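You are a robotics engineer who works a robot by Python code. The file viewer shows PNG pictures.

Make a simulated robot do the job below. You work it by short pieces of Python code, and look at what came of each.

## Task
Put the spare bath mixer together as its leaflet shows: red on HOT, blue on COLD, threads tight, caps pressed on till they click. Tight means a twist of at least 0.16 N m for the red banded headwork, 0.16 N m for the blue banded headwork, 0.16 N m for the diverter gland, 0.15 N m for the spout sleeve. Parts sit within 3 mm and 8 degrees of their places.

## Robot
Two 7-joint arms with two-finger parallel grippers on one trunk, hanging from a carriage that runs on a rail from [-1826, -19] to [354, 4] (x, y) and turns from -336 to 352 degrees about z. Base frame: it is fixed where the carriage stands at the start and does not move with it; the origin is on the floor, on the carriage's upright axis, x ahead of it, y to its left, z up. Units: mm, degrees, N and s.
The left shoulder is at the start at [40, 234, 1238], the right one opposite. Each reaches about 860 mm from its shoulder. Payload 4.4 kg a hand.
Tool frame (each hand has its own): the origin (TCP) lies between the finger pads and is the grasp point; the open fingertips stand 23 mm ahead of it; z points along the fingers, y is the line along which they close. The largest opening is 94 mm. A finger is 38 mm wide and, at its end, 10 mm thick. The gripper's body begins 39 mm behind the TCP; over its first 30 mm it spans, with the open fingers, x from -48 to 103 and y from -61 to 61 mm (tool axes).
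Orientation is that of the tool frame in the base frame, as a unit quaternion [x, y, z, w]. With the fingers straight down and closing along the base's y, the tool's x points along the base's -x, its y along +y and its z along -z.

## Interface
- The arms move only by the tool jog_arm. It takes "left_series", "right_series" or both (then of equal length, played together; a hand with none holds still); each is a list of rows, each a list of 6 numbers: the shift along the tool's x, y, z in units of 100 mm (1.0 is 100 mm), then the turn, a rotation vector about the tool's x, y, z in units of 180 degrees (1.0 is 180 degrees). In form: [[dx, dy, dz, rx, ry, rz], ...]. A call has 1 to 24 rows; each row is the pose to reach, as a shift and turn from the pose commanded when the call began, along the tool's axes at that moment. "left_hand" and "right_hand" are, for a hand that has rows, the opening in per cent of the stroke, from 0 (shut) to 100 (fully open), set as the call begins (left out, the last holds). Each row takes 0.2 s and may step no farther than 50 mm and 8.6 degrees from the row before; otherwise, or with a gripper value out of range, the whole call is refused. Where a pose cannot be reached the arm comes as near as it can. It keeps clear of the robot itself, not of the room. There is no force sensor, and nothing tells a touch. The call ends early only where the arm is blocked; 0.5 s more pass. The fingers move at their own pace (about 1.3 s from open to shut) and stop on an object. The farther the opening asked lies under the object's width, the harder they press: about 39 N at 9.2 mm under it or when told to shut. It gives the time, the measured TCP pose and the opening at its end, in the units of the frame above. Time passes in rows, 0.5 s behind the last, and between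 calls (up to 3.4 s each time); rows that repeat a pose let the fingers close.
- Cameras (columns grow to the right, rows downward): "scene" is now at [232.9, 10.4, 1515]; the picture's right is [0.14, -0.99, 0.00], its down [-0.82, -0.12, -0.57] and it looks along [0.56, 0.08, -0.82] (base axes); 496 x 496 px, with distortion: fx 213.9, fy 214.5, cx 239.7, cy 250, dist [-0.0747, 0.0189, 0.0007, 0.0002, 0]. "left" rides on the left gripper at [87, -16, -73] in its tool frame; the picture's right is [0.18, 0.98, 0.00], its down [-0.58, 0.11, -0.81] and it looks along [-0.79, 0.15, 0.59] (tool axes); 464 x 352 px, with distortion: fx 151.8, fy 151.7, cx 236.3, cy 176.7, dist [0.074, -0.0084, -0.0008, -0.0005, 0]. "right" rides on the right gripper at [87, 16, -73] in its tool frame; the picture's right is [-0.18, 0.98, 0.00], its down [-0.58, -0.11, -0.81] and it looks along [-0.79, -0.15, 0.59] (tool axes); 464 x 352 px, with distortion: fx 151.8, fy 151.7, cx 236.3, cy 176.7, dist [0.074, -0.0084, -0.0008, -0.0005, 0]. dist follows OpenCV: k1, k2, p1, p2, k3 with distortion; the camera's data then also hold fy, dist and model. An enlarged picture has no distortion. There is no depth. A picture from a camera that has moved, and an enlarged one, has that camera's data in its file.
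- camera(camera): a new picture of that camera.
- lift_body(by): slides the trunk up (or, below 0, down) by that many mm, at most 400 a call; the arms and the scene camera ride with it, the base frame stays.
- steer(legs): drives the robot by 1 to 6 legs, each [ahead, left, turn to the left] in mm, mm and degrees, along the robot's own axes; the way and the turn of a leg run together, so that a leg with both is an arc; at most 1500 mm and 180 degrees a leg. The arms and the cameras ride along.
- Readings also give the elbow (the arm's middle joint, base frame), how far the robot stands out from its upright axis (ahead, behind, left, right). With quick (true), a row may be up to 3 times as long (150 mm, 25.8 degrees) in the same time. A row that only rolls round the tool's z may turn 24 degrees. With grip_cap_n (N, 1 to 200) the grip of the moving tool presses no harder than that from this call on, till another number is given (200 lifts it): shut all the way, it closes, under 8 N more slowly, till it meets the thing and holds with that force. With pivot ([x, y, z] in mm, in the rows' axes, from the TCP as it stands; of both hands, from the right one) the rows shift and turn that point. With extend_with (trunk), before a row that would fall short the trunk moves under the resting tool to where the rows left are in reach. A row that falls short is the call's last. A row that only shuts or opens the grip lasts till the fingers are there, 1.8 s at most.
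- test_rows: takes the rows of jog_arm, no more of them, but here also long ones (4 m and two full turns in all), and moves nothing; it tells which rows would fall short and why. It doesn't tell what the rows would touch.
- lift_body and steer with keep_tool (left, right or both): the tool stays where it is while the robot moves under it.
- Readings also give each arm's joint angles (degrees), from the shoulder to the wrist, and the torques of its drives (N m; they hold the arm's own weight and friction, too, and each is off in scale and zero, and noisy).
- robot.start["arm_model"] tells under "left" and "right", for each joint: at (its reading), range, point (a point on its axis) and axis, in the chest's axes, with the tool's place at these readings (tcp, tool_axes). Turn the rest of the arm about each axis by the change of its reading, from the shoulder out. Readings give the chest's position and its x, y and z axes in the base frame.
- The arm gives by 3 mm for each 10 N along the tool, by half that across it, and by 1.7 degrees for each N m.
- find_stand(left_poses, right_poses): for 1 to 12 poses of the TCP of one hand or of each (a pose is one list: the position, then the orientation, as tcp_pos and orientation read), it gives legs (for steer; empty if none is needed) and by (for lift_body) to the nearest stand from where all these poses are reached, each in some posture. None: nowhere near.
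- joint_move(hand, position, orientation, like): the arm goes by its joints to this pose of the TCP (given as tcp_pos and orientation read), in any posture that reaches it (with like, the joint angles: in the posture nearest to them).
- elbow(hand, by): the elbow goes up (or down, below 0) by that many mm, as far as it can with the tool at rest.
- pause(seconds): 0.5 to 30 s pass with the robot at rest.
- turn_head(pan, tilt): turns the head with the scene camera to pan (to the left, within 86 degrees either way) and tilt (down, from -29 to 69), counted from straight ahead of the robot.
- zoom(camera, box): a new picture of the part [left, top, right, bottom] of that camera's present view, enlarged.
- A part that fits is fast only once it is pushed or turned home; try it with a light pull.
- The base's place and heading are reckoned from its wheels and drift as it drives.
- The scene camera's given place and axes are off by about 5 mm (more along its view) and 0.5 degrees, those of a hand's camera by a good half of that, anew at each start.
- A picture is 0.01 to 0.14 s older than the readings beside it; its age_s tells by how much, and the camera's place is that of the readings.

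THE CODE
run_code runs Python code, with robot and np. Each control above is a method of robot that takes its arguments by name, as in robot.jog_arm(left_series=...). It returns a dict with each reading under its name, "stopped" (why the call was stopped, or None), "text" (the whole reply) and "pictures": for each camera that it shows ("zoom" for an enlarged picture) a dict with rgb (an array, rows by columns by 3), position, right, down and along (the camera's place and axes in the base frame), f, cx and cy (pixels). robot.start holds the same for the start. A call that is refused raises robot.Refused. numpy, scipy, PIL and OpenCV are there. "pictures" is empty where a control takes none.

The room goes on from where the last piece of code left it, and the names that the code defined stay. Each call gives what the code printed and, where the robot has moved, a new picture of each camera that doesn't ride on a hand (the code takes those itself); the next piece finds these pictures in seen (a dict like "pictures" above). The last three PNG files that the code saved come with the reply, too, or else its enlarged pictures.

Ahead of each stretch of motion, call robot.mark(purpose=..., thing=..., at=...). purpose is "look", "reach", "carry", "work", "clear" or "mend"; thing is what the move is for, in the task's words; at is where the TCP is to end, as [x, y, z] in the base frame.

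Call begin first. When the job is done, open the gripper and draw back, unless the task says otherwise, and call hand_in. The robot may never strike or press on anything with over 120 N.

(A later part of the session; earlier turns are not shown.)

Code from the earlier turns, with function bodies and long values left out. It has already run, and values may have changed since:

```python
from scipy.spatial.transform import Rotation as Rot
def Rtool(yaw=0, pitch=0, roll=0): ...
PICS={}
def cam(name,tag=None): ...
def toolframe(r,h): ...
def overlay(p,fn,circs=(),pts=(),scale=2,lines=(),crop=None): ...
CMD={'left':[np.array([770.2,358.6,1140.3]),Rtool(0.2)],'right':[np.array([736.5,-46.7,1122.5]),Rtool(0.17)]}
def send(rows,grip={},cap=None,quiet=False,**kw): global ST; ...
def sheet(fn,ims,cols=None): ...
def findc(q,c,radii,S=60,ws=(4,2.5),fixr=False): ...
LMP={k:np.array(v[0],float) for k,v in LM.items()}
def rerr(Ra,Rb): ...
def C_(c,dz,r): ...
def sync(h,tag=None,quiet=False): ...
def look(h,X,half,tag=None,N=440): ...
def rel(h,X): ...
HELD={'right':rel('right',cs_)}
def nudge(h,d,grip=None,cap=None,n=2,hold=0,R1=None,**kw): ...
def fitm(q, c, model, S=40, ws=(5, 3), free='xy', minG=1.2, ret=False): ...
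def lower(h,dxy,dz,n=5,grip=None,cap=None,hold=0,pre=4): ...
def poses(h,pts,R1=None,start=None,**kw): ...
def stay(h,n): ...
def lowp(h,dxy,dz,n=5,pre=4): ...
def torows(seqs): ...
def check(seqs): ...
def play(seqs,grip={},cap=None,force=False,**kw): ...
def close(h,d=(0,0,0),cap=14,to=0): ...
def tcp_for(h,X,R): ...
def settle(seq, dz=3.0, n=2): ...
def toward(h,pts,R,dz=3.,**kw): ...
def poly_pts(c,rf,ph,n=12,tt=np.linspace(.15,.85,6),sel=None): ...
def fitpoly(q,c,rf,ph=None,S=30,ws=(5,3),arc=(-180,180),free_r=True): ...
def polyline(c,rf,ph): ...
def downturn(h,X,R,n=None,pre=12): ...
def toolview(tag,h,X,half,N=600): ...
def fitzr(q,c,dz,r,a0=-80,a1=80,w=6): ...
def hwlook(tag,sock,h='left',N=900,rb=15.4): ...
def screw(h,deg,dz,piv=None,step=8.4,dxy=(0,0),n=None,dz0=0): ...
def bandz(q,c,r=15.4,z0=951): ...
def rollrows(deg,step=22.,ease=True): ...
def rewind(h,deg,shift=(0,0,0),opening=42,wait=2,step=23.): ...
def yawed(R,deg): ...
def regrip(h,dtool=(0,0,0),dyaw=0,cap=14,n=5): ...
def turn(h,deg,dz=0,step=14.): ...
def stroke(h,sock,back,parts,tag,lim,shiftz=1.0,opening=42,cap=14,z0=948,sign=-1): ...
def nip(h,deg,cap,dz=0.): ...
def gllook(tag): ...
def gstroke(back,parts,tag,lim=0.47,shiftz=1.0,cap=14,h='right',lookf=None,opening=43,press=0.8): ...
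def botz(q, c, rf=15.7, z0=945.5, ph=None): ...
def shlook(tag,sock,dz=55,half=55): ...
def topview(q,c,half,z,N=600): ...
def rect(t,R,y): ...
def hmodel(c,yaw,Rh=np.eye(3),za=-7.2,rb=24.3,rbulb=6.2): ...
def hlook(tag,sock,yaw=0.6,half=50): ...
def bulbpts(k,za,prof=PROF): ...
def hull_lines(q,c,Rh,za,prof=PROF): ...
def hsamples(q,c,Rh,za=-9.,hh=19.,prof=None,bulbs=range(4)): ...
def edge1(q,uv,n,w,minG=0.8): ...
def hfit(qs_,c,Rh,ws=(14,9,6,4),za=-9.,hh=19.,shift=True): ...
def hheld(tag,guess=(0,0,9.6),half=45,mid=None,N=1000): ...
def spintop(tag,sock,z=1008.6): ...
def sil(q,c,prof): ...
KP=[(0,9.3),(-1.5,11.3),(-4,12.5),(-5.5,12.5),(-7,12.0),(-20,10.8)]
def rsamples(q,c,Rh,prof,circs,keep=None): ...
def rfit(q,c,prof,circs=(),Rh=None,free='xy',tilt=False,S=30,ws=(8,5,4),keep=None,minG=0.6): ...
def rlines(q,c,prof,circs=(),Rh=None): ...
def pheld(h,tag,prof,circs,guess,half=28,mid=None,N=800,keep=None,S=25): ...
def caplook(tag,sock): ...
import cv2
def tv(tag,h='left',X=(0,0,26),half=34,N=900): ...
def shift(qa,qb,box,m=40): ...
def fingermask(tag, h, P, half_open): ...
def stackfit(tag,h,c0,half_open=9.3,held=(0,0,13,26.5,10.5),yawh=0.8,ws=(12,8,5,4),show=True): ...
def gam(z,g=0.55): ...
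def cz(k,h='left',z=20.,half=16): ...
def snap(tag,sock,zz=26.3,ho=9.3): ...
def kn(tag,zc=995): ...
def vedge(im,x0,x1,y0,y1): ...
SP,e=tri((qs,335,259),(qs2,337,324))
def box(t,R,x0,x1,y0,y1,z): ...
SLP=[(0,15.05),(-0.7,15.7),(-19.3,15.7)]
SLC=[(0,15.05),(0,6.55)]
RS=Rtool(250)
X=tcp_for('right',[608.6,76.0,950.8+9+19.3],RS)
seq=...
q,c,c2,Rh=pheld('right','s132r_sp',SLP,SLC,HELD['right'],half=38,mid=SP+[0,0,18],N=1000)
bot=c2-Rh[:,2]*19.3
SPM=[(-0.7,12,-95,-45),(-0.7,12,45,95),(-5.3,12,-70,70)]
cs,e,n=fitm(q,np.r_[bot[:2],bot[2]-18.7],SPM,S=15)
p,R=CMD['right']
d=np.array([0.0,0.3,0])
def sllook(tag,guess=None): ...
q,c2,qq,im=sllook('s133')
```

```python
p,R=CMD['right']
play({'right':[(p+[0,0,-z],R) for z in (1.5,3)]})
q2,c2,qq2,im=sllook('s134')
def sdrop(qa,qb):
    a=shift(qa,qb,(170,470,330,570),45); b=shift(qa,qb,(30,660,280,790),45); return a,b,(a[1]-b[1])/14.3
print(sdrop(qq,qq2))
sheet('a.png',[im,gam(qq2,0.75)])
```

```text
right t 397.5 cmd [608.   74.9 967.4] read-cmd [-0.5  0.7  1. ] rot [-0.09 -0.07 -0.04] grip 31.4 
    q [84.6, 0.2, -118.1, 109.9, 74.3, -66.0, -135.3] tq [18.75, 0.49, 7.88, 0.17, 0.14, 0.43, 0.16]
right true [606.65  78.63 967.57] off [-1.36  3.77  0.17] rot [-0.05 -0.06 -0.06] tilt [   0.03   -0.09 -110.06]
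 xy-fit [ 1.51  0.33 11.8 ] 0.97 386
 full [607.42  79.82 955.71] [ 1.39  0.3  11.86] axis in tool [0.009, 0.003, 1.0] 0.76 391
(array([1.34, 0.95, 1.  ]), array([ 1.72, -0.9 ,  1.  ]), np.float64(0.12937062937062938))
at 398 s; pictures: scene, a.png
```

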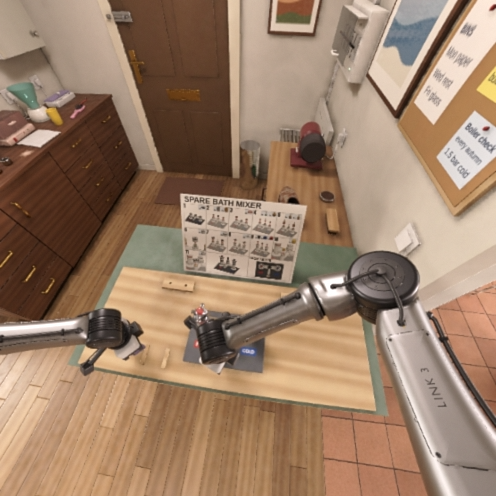

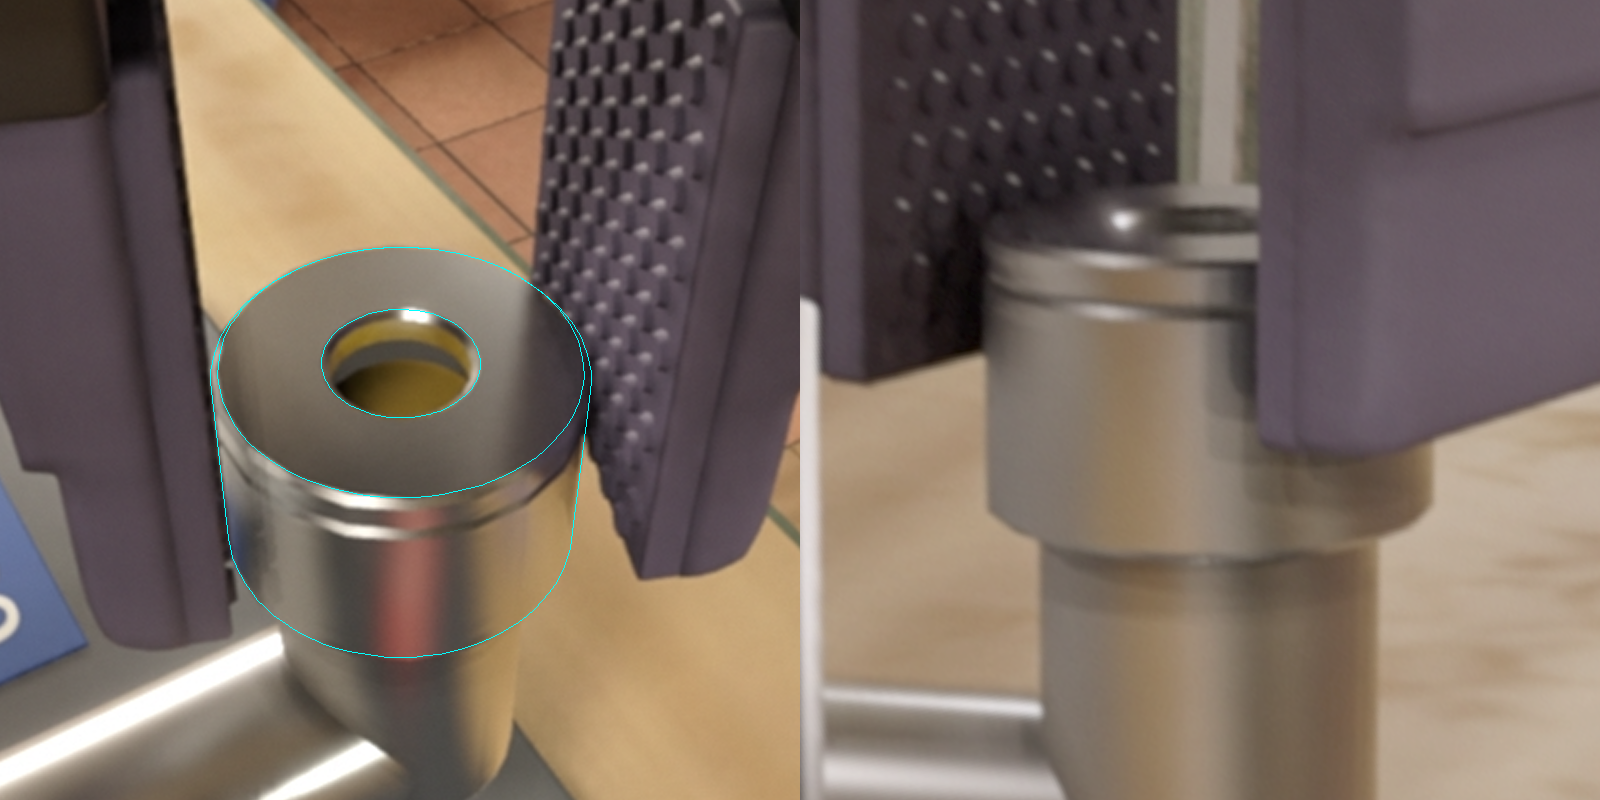

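```python
THING='spout sleeve'
robot.mark(purpose='work',thing=THING,at=[608.0,75.5,966.5])
def turnp(h,deg,piv,step=18.):
    rows=rollrows(deg,step); tx=robot.test_rows(**{h+'_series':rows})['text']; assert tx=='every row is in reach',tx
    p0,R0=CMD[h]; piv=np.array([piv[0],piv[1],0.])
    try:
        r=send({h:rows},quiet=True,pivot=[float(x) for x in piv]); CMD[h][0]=p0+R0@piv-CMD[h][1]@piv
    except robot.Refused as ex:
        print('pivot refused',ex); r=send({h:rows},quiet=True)
    t,Rr=toolframe(r,h)
    print('turn',deg,'q',r[h+'_joint angles'],'tq',r[h+'_joint torques'],'grip',r[h+'_grip_width'],'dev',(t-CMD[h][0]).round(1),'lag',rerr(Rr,CMD[h][1])[2].round(2))
    return r[h+'_joint torques'][6]
tq=turnp('right',290,(0.9,0.0))
q3,c2,qq3,im=sllook('s135'); print(sdrop(qq2,qq3))
sheet('a.png',[im,gam(qq3,0.75)])
```

```text
turn 290 q [51.7, 7.5, -86.0, 110.0, 53.2, -100.8, 137.7] tq [17.73, -2.19, 7.66, 4.3, 0.17, 0.35, 0.19] grip 31.4 dev [-0.2  0.3  0. ] lag 0.01
right true [606.69  76.75 967.01] off [-2.32  1.63 -0.39] rot [-0.14 -0.09 -0.1 ] tilt [ -0.1   -0.14 -40.1 ]
 xy-fit [ 1.41  0.34 11.8 ] 0.97 392
 full [605.69  78.14 955.52] [ 1.69  0.42 11.49] axis in tool [0.009, 0.001, 1.0] 0.97 381
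(array([ 1.68, 13.98,  0.91]), array([0.99, 0.97, 1.  ]), np.float64(0.9097902097902097))
at 401 s; pictures: scene, a.png
```

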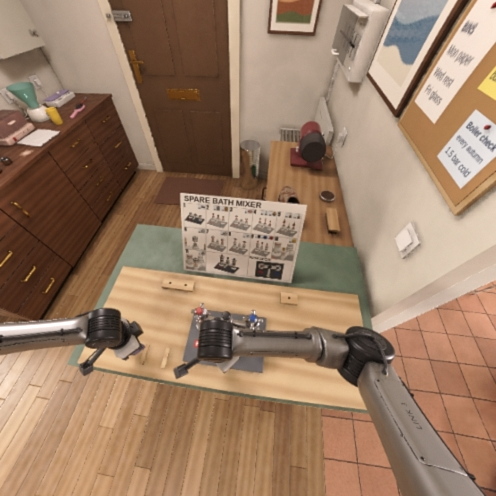

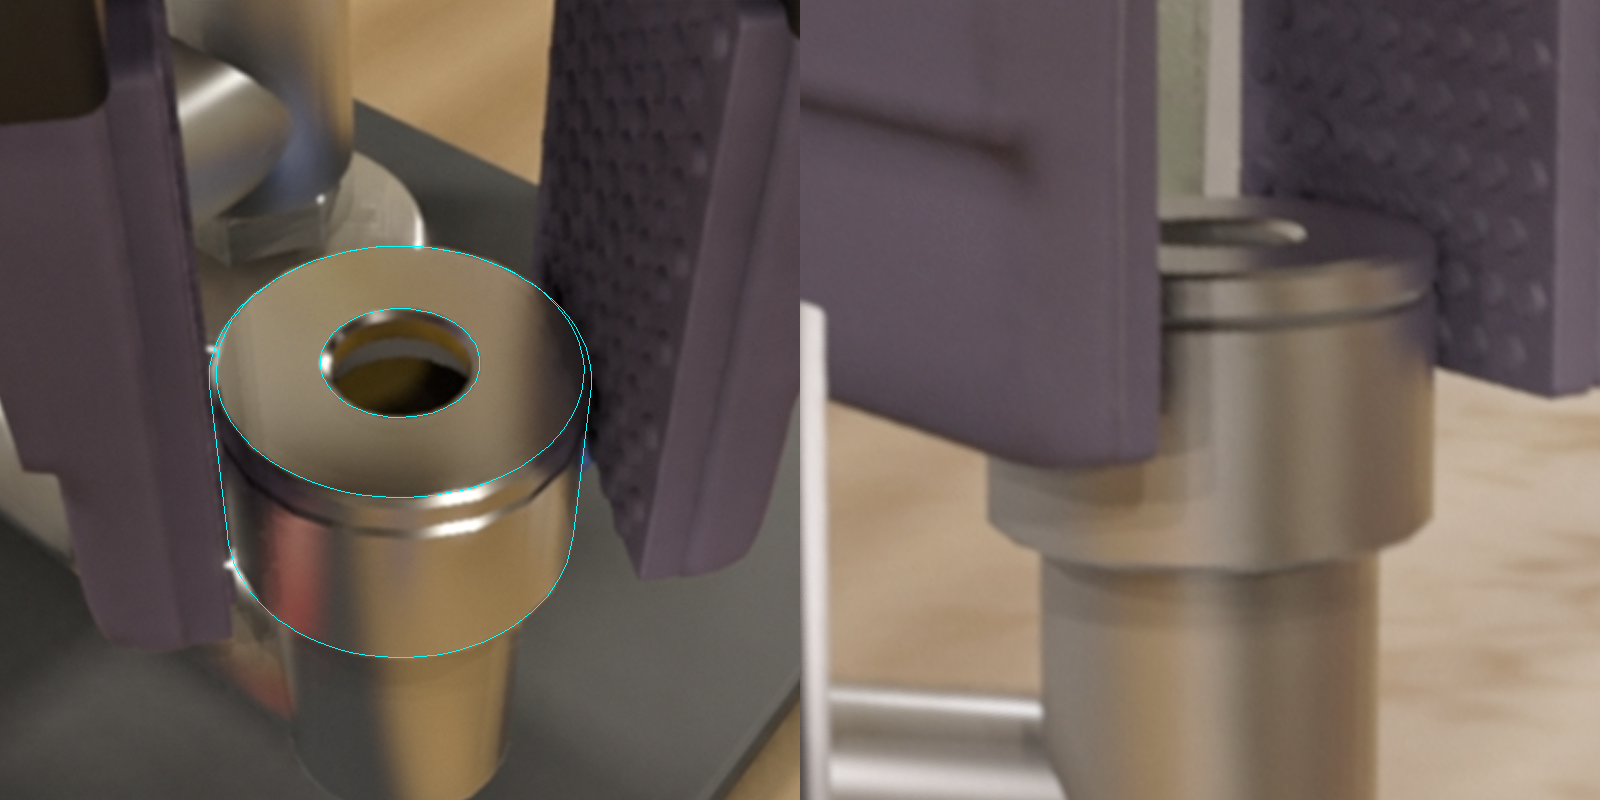

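```python
def slstroke(back,parts,tag,lift=0.6,lim=0.36,cap=14):
    robot.mark(purpose='work',thing=THING,at=[float(x) for x in CMD['right'][0].round(1)])
    v0=np.array(HELD['right'])
    rewind('right',back,(0.6*(v0[0]-0.6),0,-lift),opening=41)
    q,c,c2,Rh=pheld('right',tag+'a',SLP,SLC,(0.6,0.3,v0[2]+lift),half=34,N=800,S=45); v=rel('right',c2); im0=overlay(q,None,lines=rlines(q,c2,SLP,SLC,Rh),scale=0.8)
    assert abs(v[0]-0.6)<3 and abs(v[1]-0.3)<3,v
    regrip('right',(0.7*(v[0]-0.6),0.8*(v[1]-0.3),0.4),0,cap=cap,n=4)
    q,c,c2,Rh=pheld('right',tag+'b',SLP,SLC,(0.6,0.3,v[2]),half=34,N=800); v=rel('right',c2); HELD['right']=v
    tot=0
    for dg in parts:
        tq=turnp('right',dg,(np.clip(v[0]-0.5,-1.5,1.5),0.)); tot+=dg
        if tq>lim: break
    q3,c2,qq3,im=sllook(tag+'c'); print('turned',tot,'drop since start',sdrop(qq2,qq3))
    sheet('a.png',[im,gam(qq3,0.75)]); return qq3
qq4=slstroke(310,[320],'s136')
```

```text
right t 405.6 cmd [608.9  75.2 968. ] read-cmd [-1.   1.  -1.4] rot [-0.08 -0.24  0.32] grip 41.1 
    q [89.1, -2.6, -122.7, 109.8, 76.6, -59.9, -153.7] tq [20.94, 1.49, 8.11, 0.84, 0.28, 0.25, 0.21]
right true [606.01  79.04 966.94] off [-2.86  3.8  -1.06] rot [ 0.1  -0.22  0.23] tilt [  0.25  -0.1  -89.77]
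 xy-fit [ 0.44  0.61 12.4 ] 0.98 379
 full [606.66  79.69 954.75] [ 0.63  0.61 12.19] axis in tool [0.005, 0.0, 1.0] 0.99 389
right t 407.5 cmd [609.1  75.3 967.6] read-cmd [-0.9  1.1 -1.4] rot [-0.   -0.16  0.32] grip 30.8 
    q [89.1, -2.6, -122.6, 109.7, 76.7, -59.9, -153.9] tq [20.3, 1.27, 7.91, 0.45, 0.15, 0.21, 0.19]
right true [606.2   79.3  966.68] off [-2.92  4.04 -0.92] rot [ 0.08 -0.16  0.28] tilt [  0.19  -0.06 -89.72]
 xy-fit [-0.39  0.17 12.18] 1.07 337
 full [606.59  79.85 955.36] [ 0.53  0.36 11.32] axis in tool [0.007, 0.004, 1.0] 1.02 362
turn 320 q [50.3, 7.2, -84.9, 109.7, 52.2, -102.0, 146.7] tq [17.99, -2.15, 7.33, 4.14, 0.2, 0.3, 0.11] grip 30.6 dev [-0.9  1.  -1.4] lag 0.1
right true [605.91  77.48 966.79] off [-3.22  2.21 -0.81] rot [-0.25  0.01  0.  ] tilt [ -0.24  -0.1  -50.  ]
 xy-fit [ 1.38  0.56 11.31] 1.49 405
 full [605.68  78.41 954.97] [ 0.9   0.46 11.82] axis in tool [0.011, 0.004, 1.0] 0.92 404
turned 320 drop since start (array([ 0.21, 26.68,  0.94]), array([-0.61,  1.02,  0.99]), np.float64(1.7944055944055943))
at 412 s; pictures: scene, a.png
```

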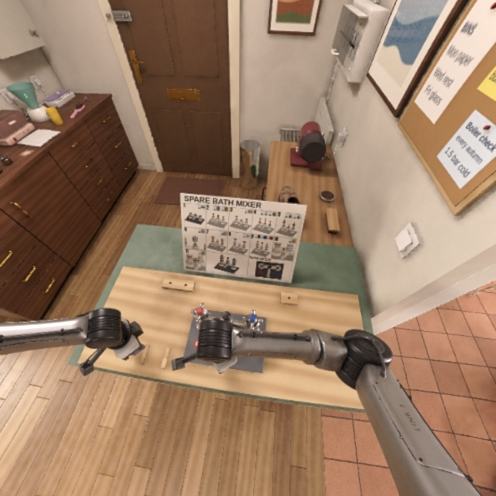

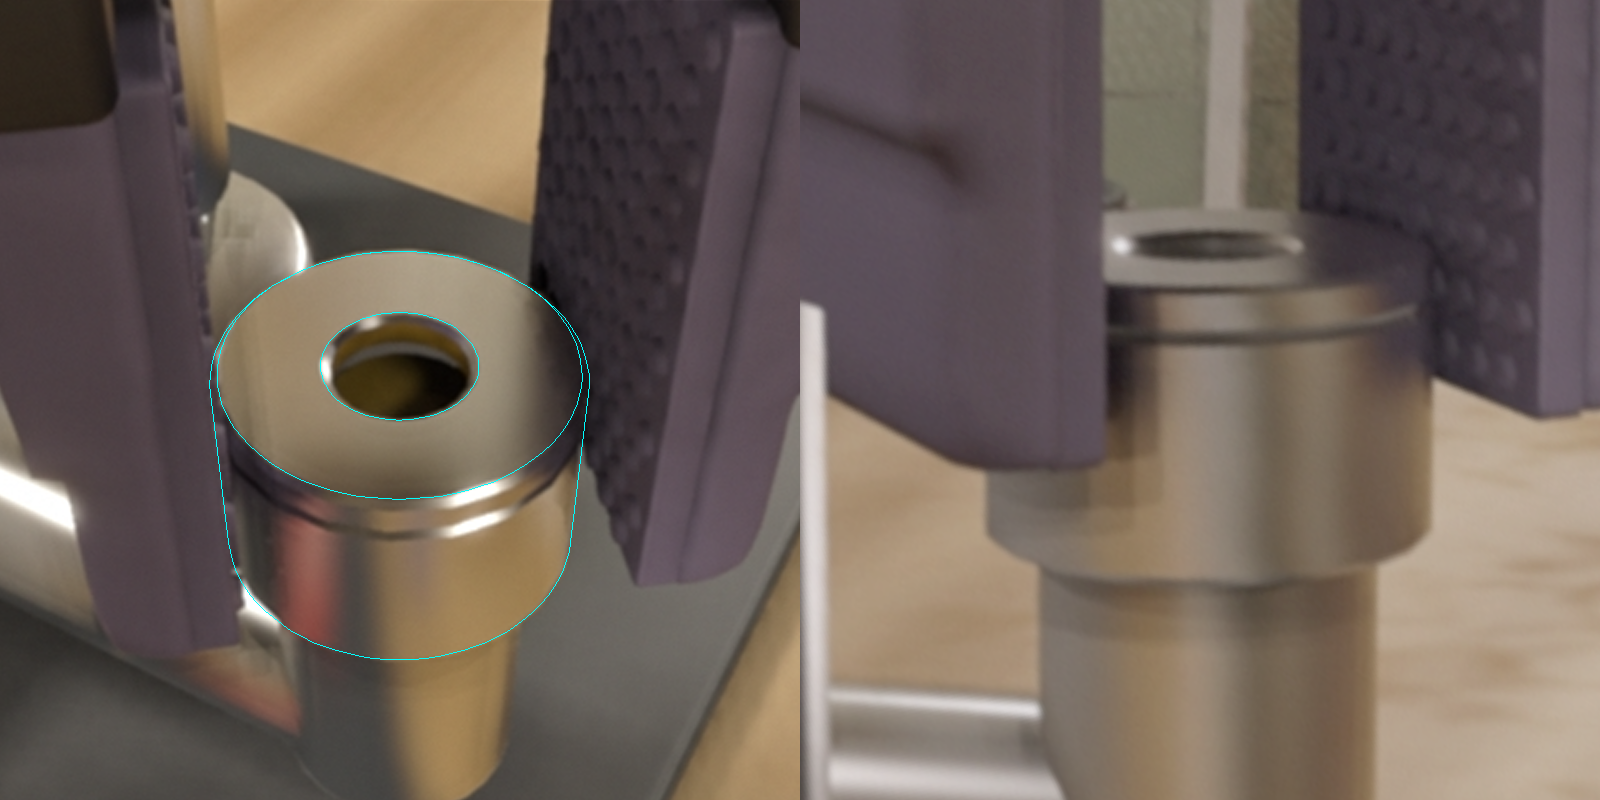

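```python
qq5=slstroke(320,[320],'s137',lift=0.2)
```

```text
right t 416.1 cmd [609.2  75.2 967.8] read-cmd [-0.5 -0.5 -1.2] rot [ 0.16 -0.    0.08] grip 41.4 
    q [89.0, -2.4, -122.3, 109.8, 76.8, -60.3, -154.0] tq [20.02, 1.32, 8.2, 0.38, 0.28, 0.24, 0.19]
right true [607.25  78.93 966.82] off [-1.91  3.69 -0.98] rot [ 0.14 -0.09  0.11] tilt [  0.18   0.04 -89.89]
 xy-fit [ 1.5  -0.01 11.52] 1.25 348
 full [607.26  79.75 954.64] [ 0.79 -0.01 12.18] axis in tool [0.005, 0.004, 1.0] 0.99 386
right t 417.8 cmd [608.9  75.4 967.4] read-cmd [-0.5 -0.7 -0.9] rot [-0.   -0.    0.24] grip 31.3 
    q [89.0, -2.3, -122.3, 109.8, 76.8, -60.3, -154.0] tq [20.71, 1.5, 7.96, 0.01, 0.17, 0.22, 0.18]
right true [606.99  78.91 966.73] off [-1.93  3.55 -0.67] rot [ 0.14 -0.05  0.17] tilt [  0.15   0.08 -89.83]
 xy-fit [ 0.85  0.32 12.18] 0.99 382
 full [607.29  79.71 954.51] [ 0.76  0.29 12.22] axis in tool [0.004, 0.005, 1.0] 1.01 385
turn 320 q [50.3, 7.4, -84.8, 109.7, 52.2, -101.8, 146.9] tq [18.93, -2.16, 8.69, 3.94, -0.16, -0.27, 0.23] grip 31.3 dev [-0.5 -0.7 -1.2] lag -0.41
right true [606.45  76.61 967.2 ] off [-2.63  1.18 -0.2 ] rot [-0.08  0.1  -0.4 ] tilt [ -0.12   0.05 -50.4 ]
 xy-fit [ 1.4   0.44 12.22] 1.04 396
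 full [606.08  77.63 954.65] [ 1.02  0.39 12.55] axis in tool [0.007, -0.001, 1.0] 0.97 397
turned 320 drop since start (array([-1.  , 45.  ,  0.93]), array([ 3.  , 10.  ,  0.93]), np.float64(2.4475524475524475))
at 422 s; pictures: scene, a.png
```

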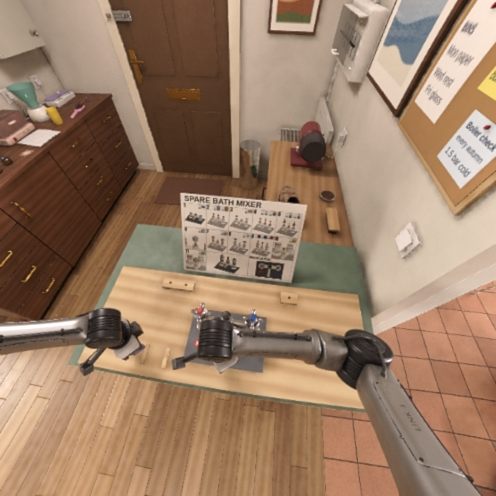

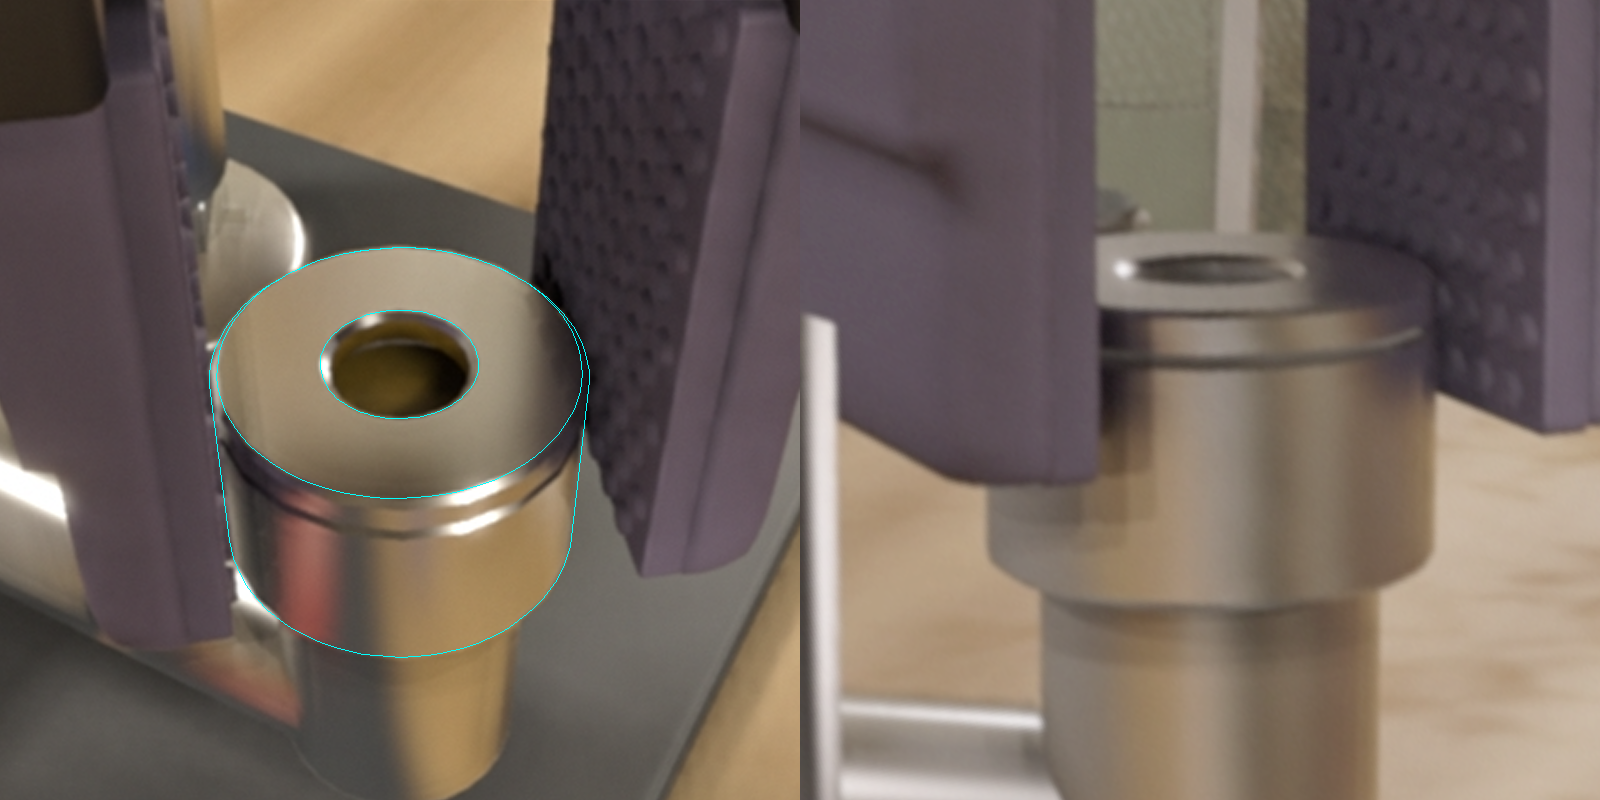

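```python
qq6=slstroke(240,[135,25,25,25,25],'s138',lift=0.0,lim=0.36,cap=25)
```

```text
right t 425.6 cmd [609.   75.5 967.4] read-cmd [-0.6  0.1  0. ] rot [-0.1  -0.12  0.33] grip 41.2 
    q [82.4, 1.1, -116.2, 109.8, 72.9, -68.5, -76.5] tq [19.98, 0.19, 8.66, 1.06, 0.22, 0.09, 0.16]
right true [607.66  80.43 967.44] off [-1.36  4.93  0.04] rot [-0.13 -0.2   0.42] tilt [   0.28   -0.21 -169.58]
 xy-fit [ 1.79  0.69 12.22] 1.0 374
 full [609.25  80.12 954.93] [ 1.46  0.56 12.52] axis in tool [0.003, 0.002, 1.0] 0.95 384
right t 427.1 cmd [609.7  75.4 967. ] read-cmd [0.2 0.7 0.4] rot [-0.22 -0.13 -0.02] grip 31.0 
    q [82.4, 1.1, -116.1, 109.6, 73.0, -68.6, -76.4] tq [19.82, 0.73, 8.13, 1.04, 0.15, 0.17, 0.2]
right true [609.9   80.78 966.43] off [ 0.24  5.37 -0.57] rot [-0.07 -0.21 -0.01] tilt [   0.3    -0.13 -170.01]
 xy-fit [ 0.07  0.46 12.52] 1.18 373
 full [609.99  80.35 953.87] [-0.03  0.41 12.56] axis in tool [0.005, 0.004, 1.0] 0.98 376
turn 135 q [67.2, 6.5, -101.5, 109.9, 63.8, -85.3, 52.0] tq [19.03, -0.81, 8.85, 2.04, 0.2, 0.01, 0.23] grip 31.0 dev [-1.4  0.3 -0.6] lag -0.08
turn 25 q [63.3, 7.2, -97.7, 110.0, 61.2, -89.2, 74.7] tq [18.83, 0.45, 8.78, 2.48, 0.11, -0.29, 0.44] grip 31.0 dev [-1.6  0.4 -0.6] lag 0.27
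right true [608.12  75.21 965.84] off [-0.56  0.17 -1.16] rot [ 0.12 -0.09  0.31] tilt [ 0.09 -0.12 30.31]
 xy-fit [-0.02  0.45 12.56] 0.99 375
 full [607.83  75.59 953.43] [ 0.09  0.46 12.41] axis in tool [0.008, 0.003, 1.0] 0.93 374
turned 160 drop since start (array([-3.  , 45.  ,  0.84]), array([ 0.  , 10.  ,  0.98]), np.float64(2.4475524475524475))
at 430 s; pictures: scene, a.png
```

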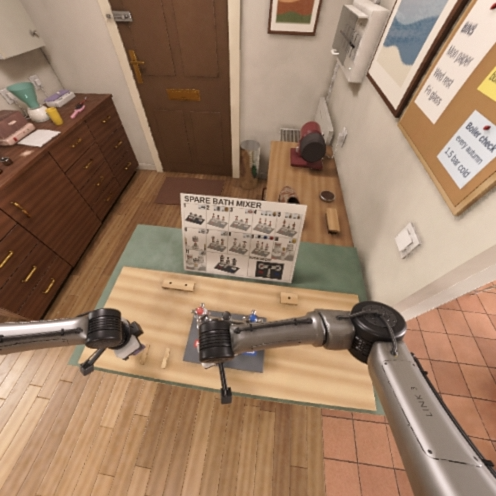

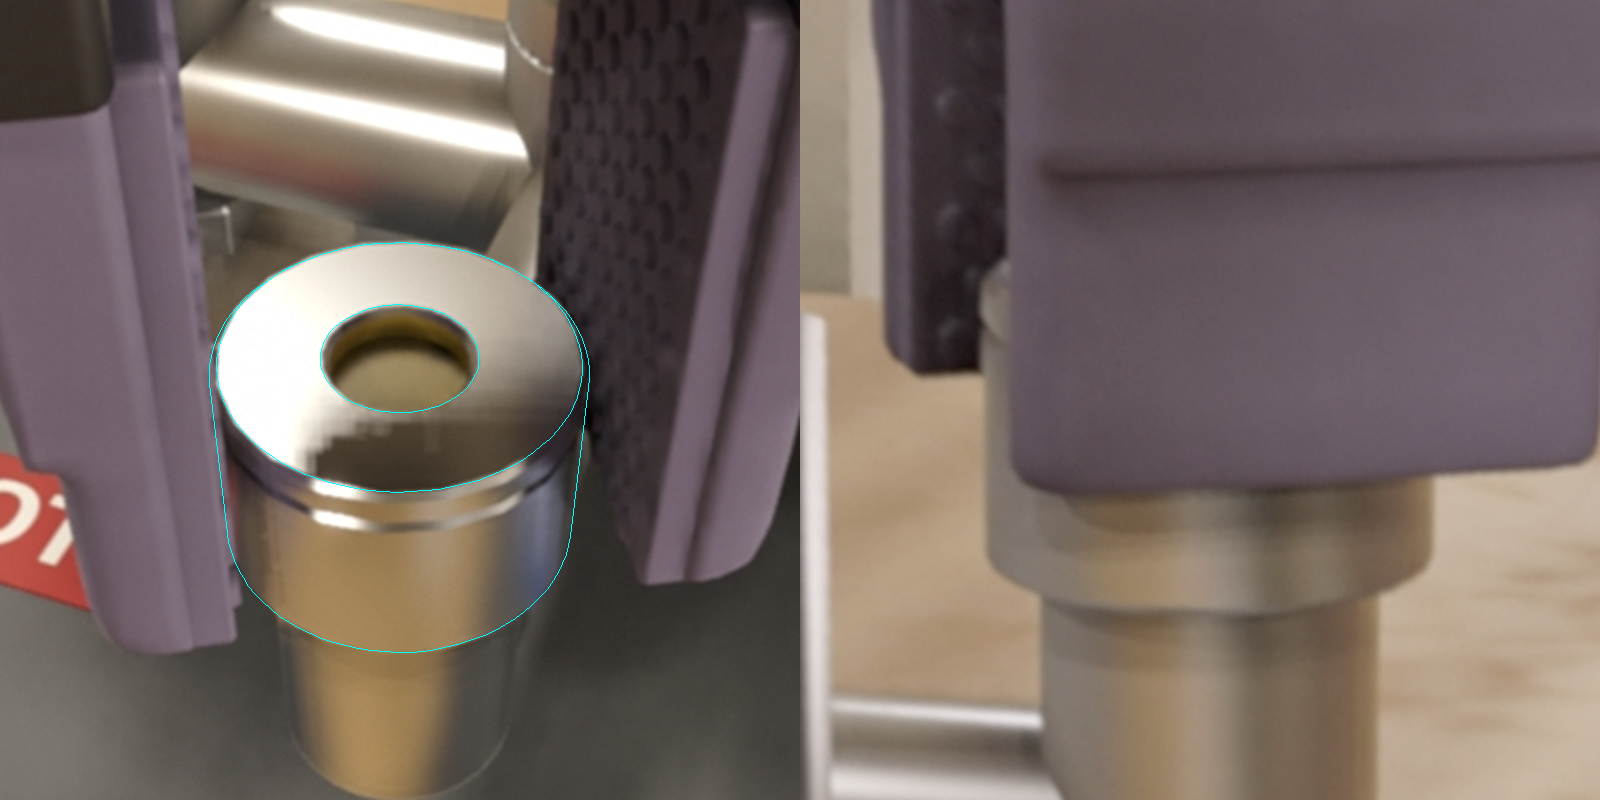

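```python
robot.mark(purpose='work',thing=THING,at=[float(x) for x in CMD['right'][0].round(1)])
r=nip('right',5,30)
tqs=[]
for k in range(8):
    rr_=robot.camera(camera='right'); tqs.append(rr_.get('right_joint torques',[np.nan]*7)[6])
print(tqs)
```

```text
right t 431.4 cmd [608.7  75.  967. ] read-cmd [-1.6  0.5 -0.6] rot [0.22 0.05 0.41] grip 30.7 
    q [63.1, 7.2, -97.4, 109.9, 61.3, -89.5, 79.4] tq [19.39, 0.04, 9.12, 1.79, -0.13, 0.0, 0.46]
[nan, nan, nan, nan, nan, nan, nan, nan]
at 431 s; pictures: scene
```

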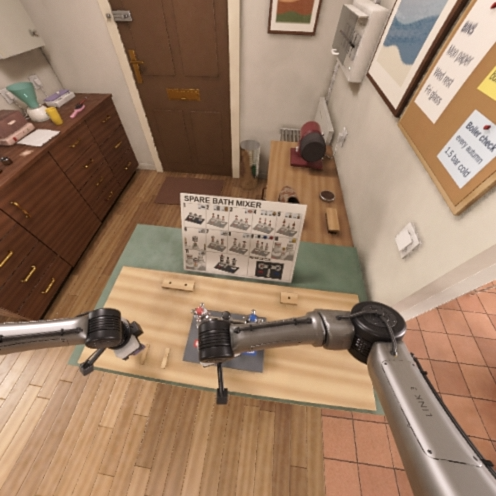

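```python
p0,R0=CMD['right']
robot.mark(purpose='clear',thing='spout sleeve',at=[608.7,75.0,1000.0])
a=[(p0,R0)]*2
s1=poses('right',[p0+[0,0,30]],start=a[-1],n=2)
play({'right':a+s1},grip={'right':48},cap=14)
sync('right'); qa=look('right',SP+[0,0,5],30,'s139r_sp',800); cam('left'); qb=look('left',SP+[0,0,2],28,'s139l_sp',800)
robot.mark(purpose='clear',thing='the finished mixer',at=[620.0,-190.0,1010.0])
seq=poses('right',[[606,55,1020],[620,-190,1010]],Rtool(40),blend=20,vmax=40)
print([s[0].round(0) for s in seq])
play({'right':seq})
cam('scene','s140_scene'); qm=look('scene',LMP['mid']+[-25,0,25],125,'s140_mix',1100)
sheet('a.png',[qa,gam(qb,0.8)]); sheet('b.png',[qm])
```

```text
right t 433.0 cmd [608.7  75.  997. ] read-cmd [-0.3  0.3  1.1] rot [-0.   -0.   -0.04] grip 48.0 
    q [65.2, 7.1, -94.7, 112.5, 64.2, -92.4, 81.0] tq [18.94, -1.26, 8.41, 2.38, 0.23, 0.13, 0.16]
right true [608.38  75.37 998.63] off [-0.3   0.33  1.63] rot [ 0.05 -0.03 -0.16] tilt [ 0.04 -0.04 24.84]
[array([ 608.,   70., 1003.]), array([ 607.,   54., 1016.]), array([ 608.,   21., 1019.]), array([ 610.,  -16., 1017.]), array([ 612.,  -54., 1016.]), array([ 614.,  -91., 1014.]), array([ 616., -128., 1013.]), array([ 618., -161., 1011.]), array([ 620., -182., 1010.]), array([ 620., -190., 1010.])]
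right t 435.5 cmd [ 620. -190. 1010.] read-cmd [-1.1  0.8 -0.8] rot [-0.22 -0.08 -0.12] grip 48.0 
    q [69.8, 52.0, -98.4, 135.3, 63.6, -82.5, 46.3] tq [16.12, 4.63, 7.22, 2.63, 0.16, 0.07, 0.16]
at 435 s; pictures: scene, a.png, b.png
```

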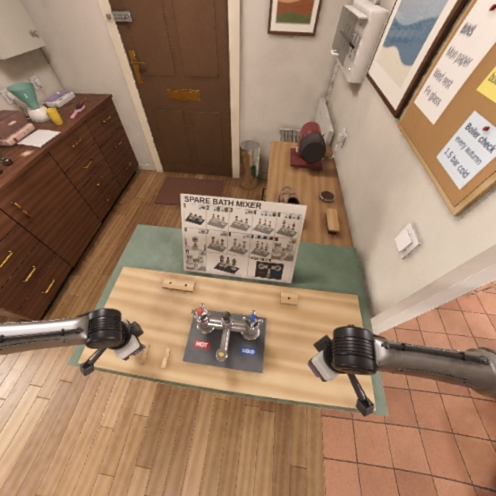

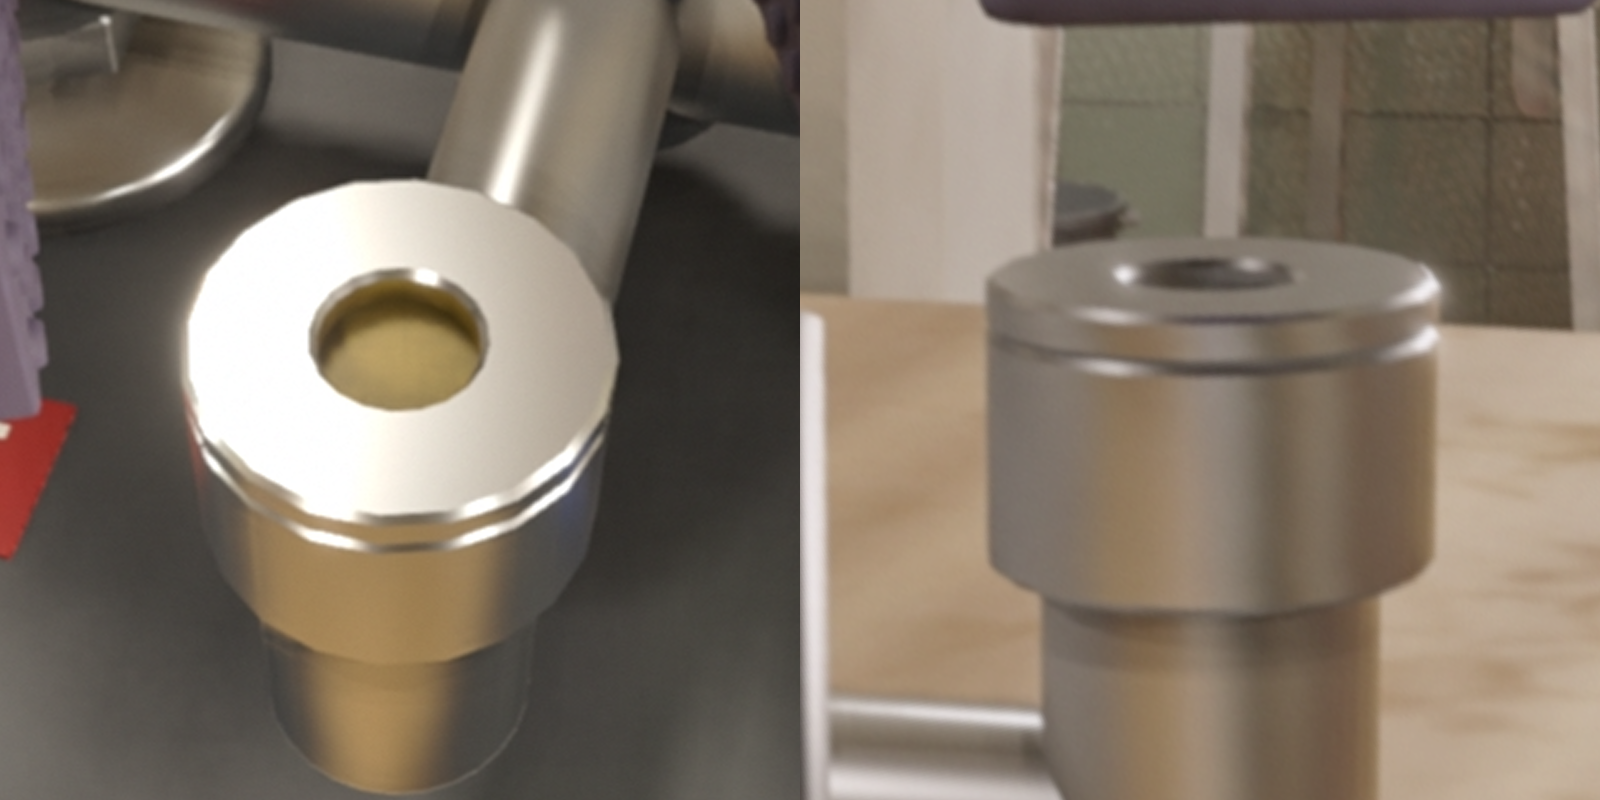

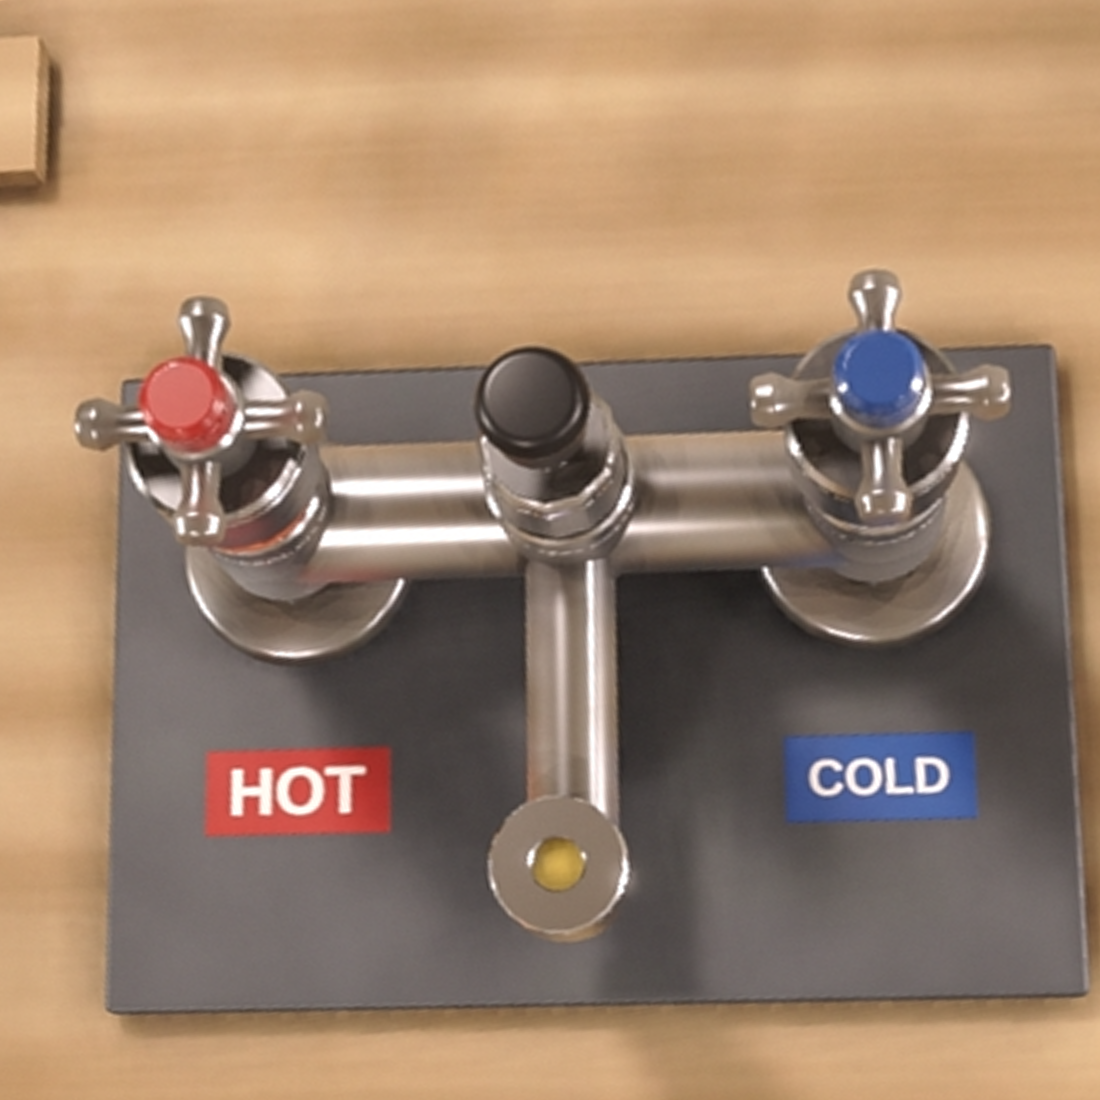

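```python
sync('right','s140_right'); sync('left','s140_left'); cam('scene')
ims=[]
for k,pos in (('hot',[702.5,152.5,1000.3]),('cold',[704.0,2.4,1000.3])):
    qs=look('scene',np.array(pos)+[0,0,-3],40,'s140_'+k,800); c,Rh=hfit([qs],pos,Rot.from_euler('z',0.6,degrees=True).as_matrix(),ws=(10,6,4))
    cc,rr,e=findc(qs,np.r_[pos[:2],1012.4],[7.5],S=30); print(k,'cap',cc,rr); ims.append(cv2.resize(qs['rgb'],(600,600)))
qs=look('scene',[703,77,1000],40,'s140_knob',800); ck,_,e,n=rfit(qs,[703,77,1005.7],KP[:5],S=30); print('knob',ck,e,n); ims.append(cv2.resize(qs['rgb'],(600,600)))
qr=look('right',[690,60,975],90,'s140r_mix',900); ql=look('left',[690,100,975],90,'s140l_mix',900)
sheet('a.png',ims); sheet('b.png',[qr,ql])
sheet('c.png',[cv2.resize(PICS['s1_scene']['rgb'],(900,900)),cv2.resize(PICS['s140_scene']['rgb'],(900,900))])
```

```text
right true [ 619.46 -189.51 1008.78] off [-0.54  0.49 -1.22] rot [-0.26 -0.   -0.08] tilt [-0.25  0.09 39.92]
left true [597.92 340.34 940.17] off [-2.08  1.84  0.17] rot [-0.03  0.09  0.01] tilt [ -0.07   0.07 -41.99]
c [703.51 152.88 999.47] axis [-0.    0.01  1.  ] tilt 0.5 yaw 0.3 res 0.88 241 []
hot cap [ 703.03  153.04 1012.4 ] [7.27]
c [ 704.51    2.21 1000.94] axis [0.01 0.01 1.  ] tilt 0.5 yaw 0.7 res 0.87 242 []
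cold cap [ 704.58    2.5  1012.4 ] [7.58]
knob [ 702.52   77.33 1005.7 ] 0.96 116
at 435 s; pictures: a.png, b.png, c.png
```

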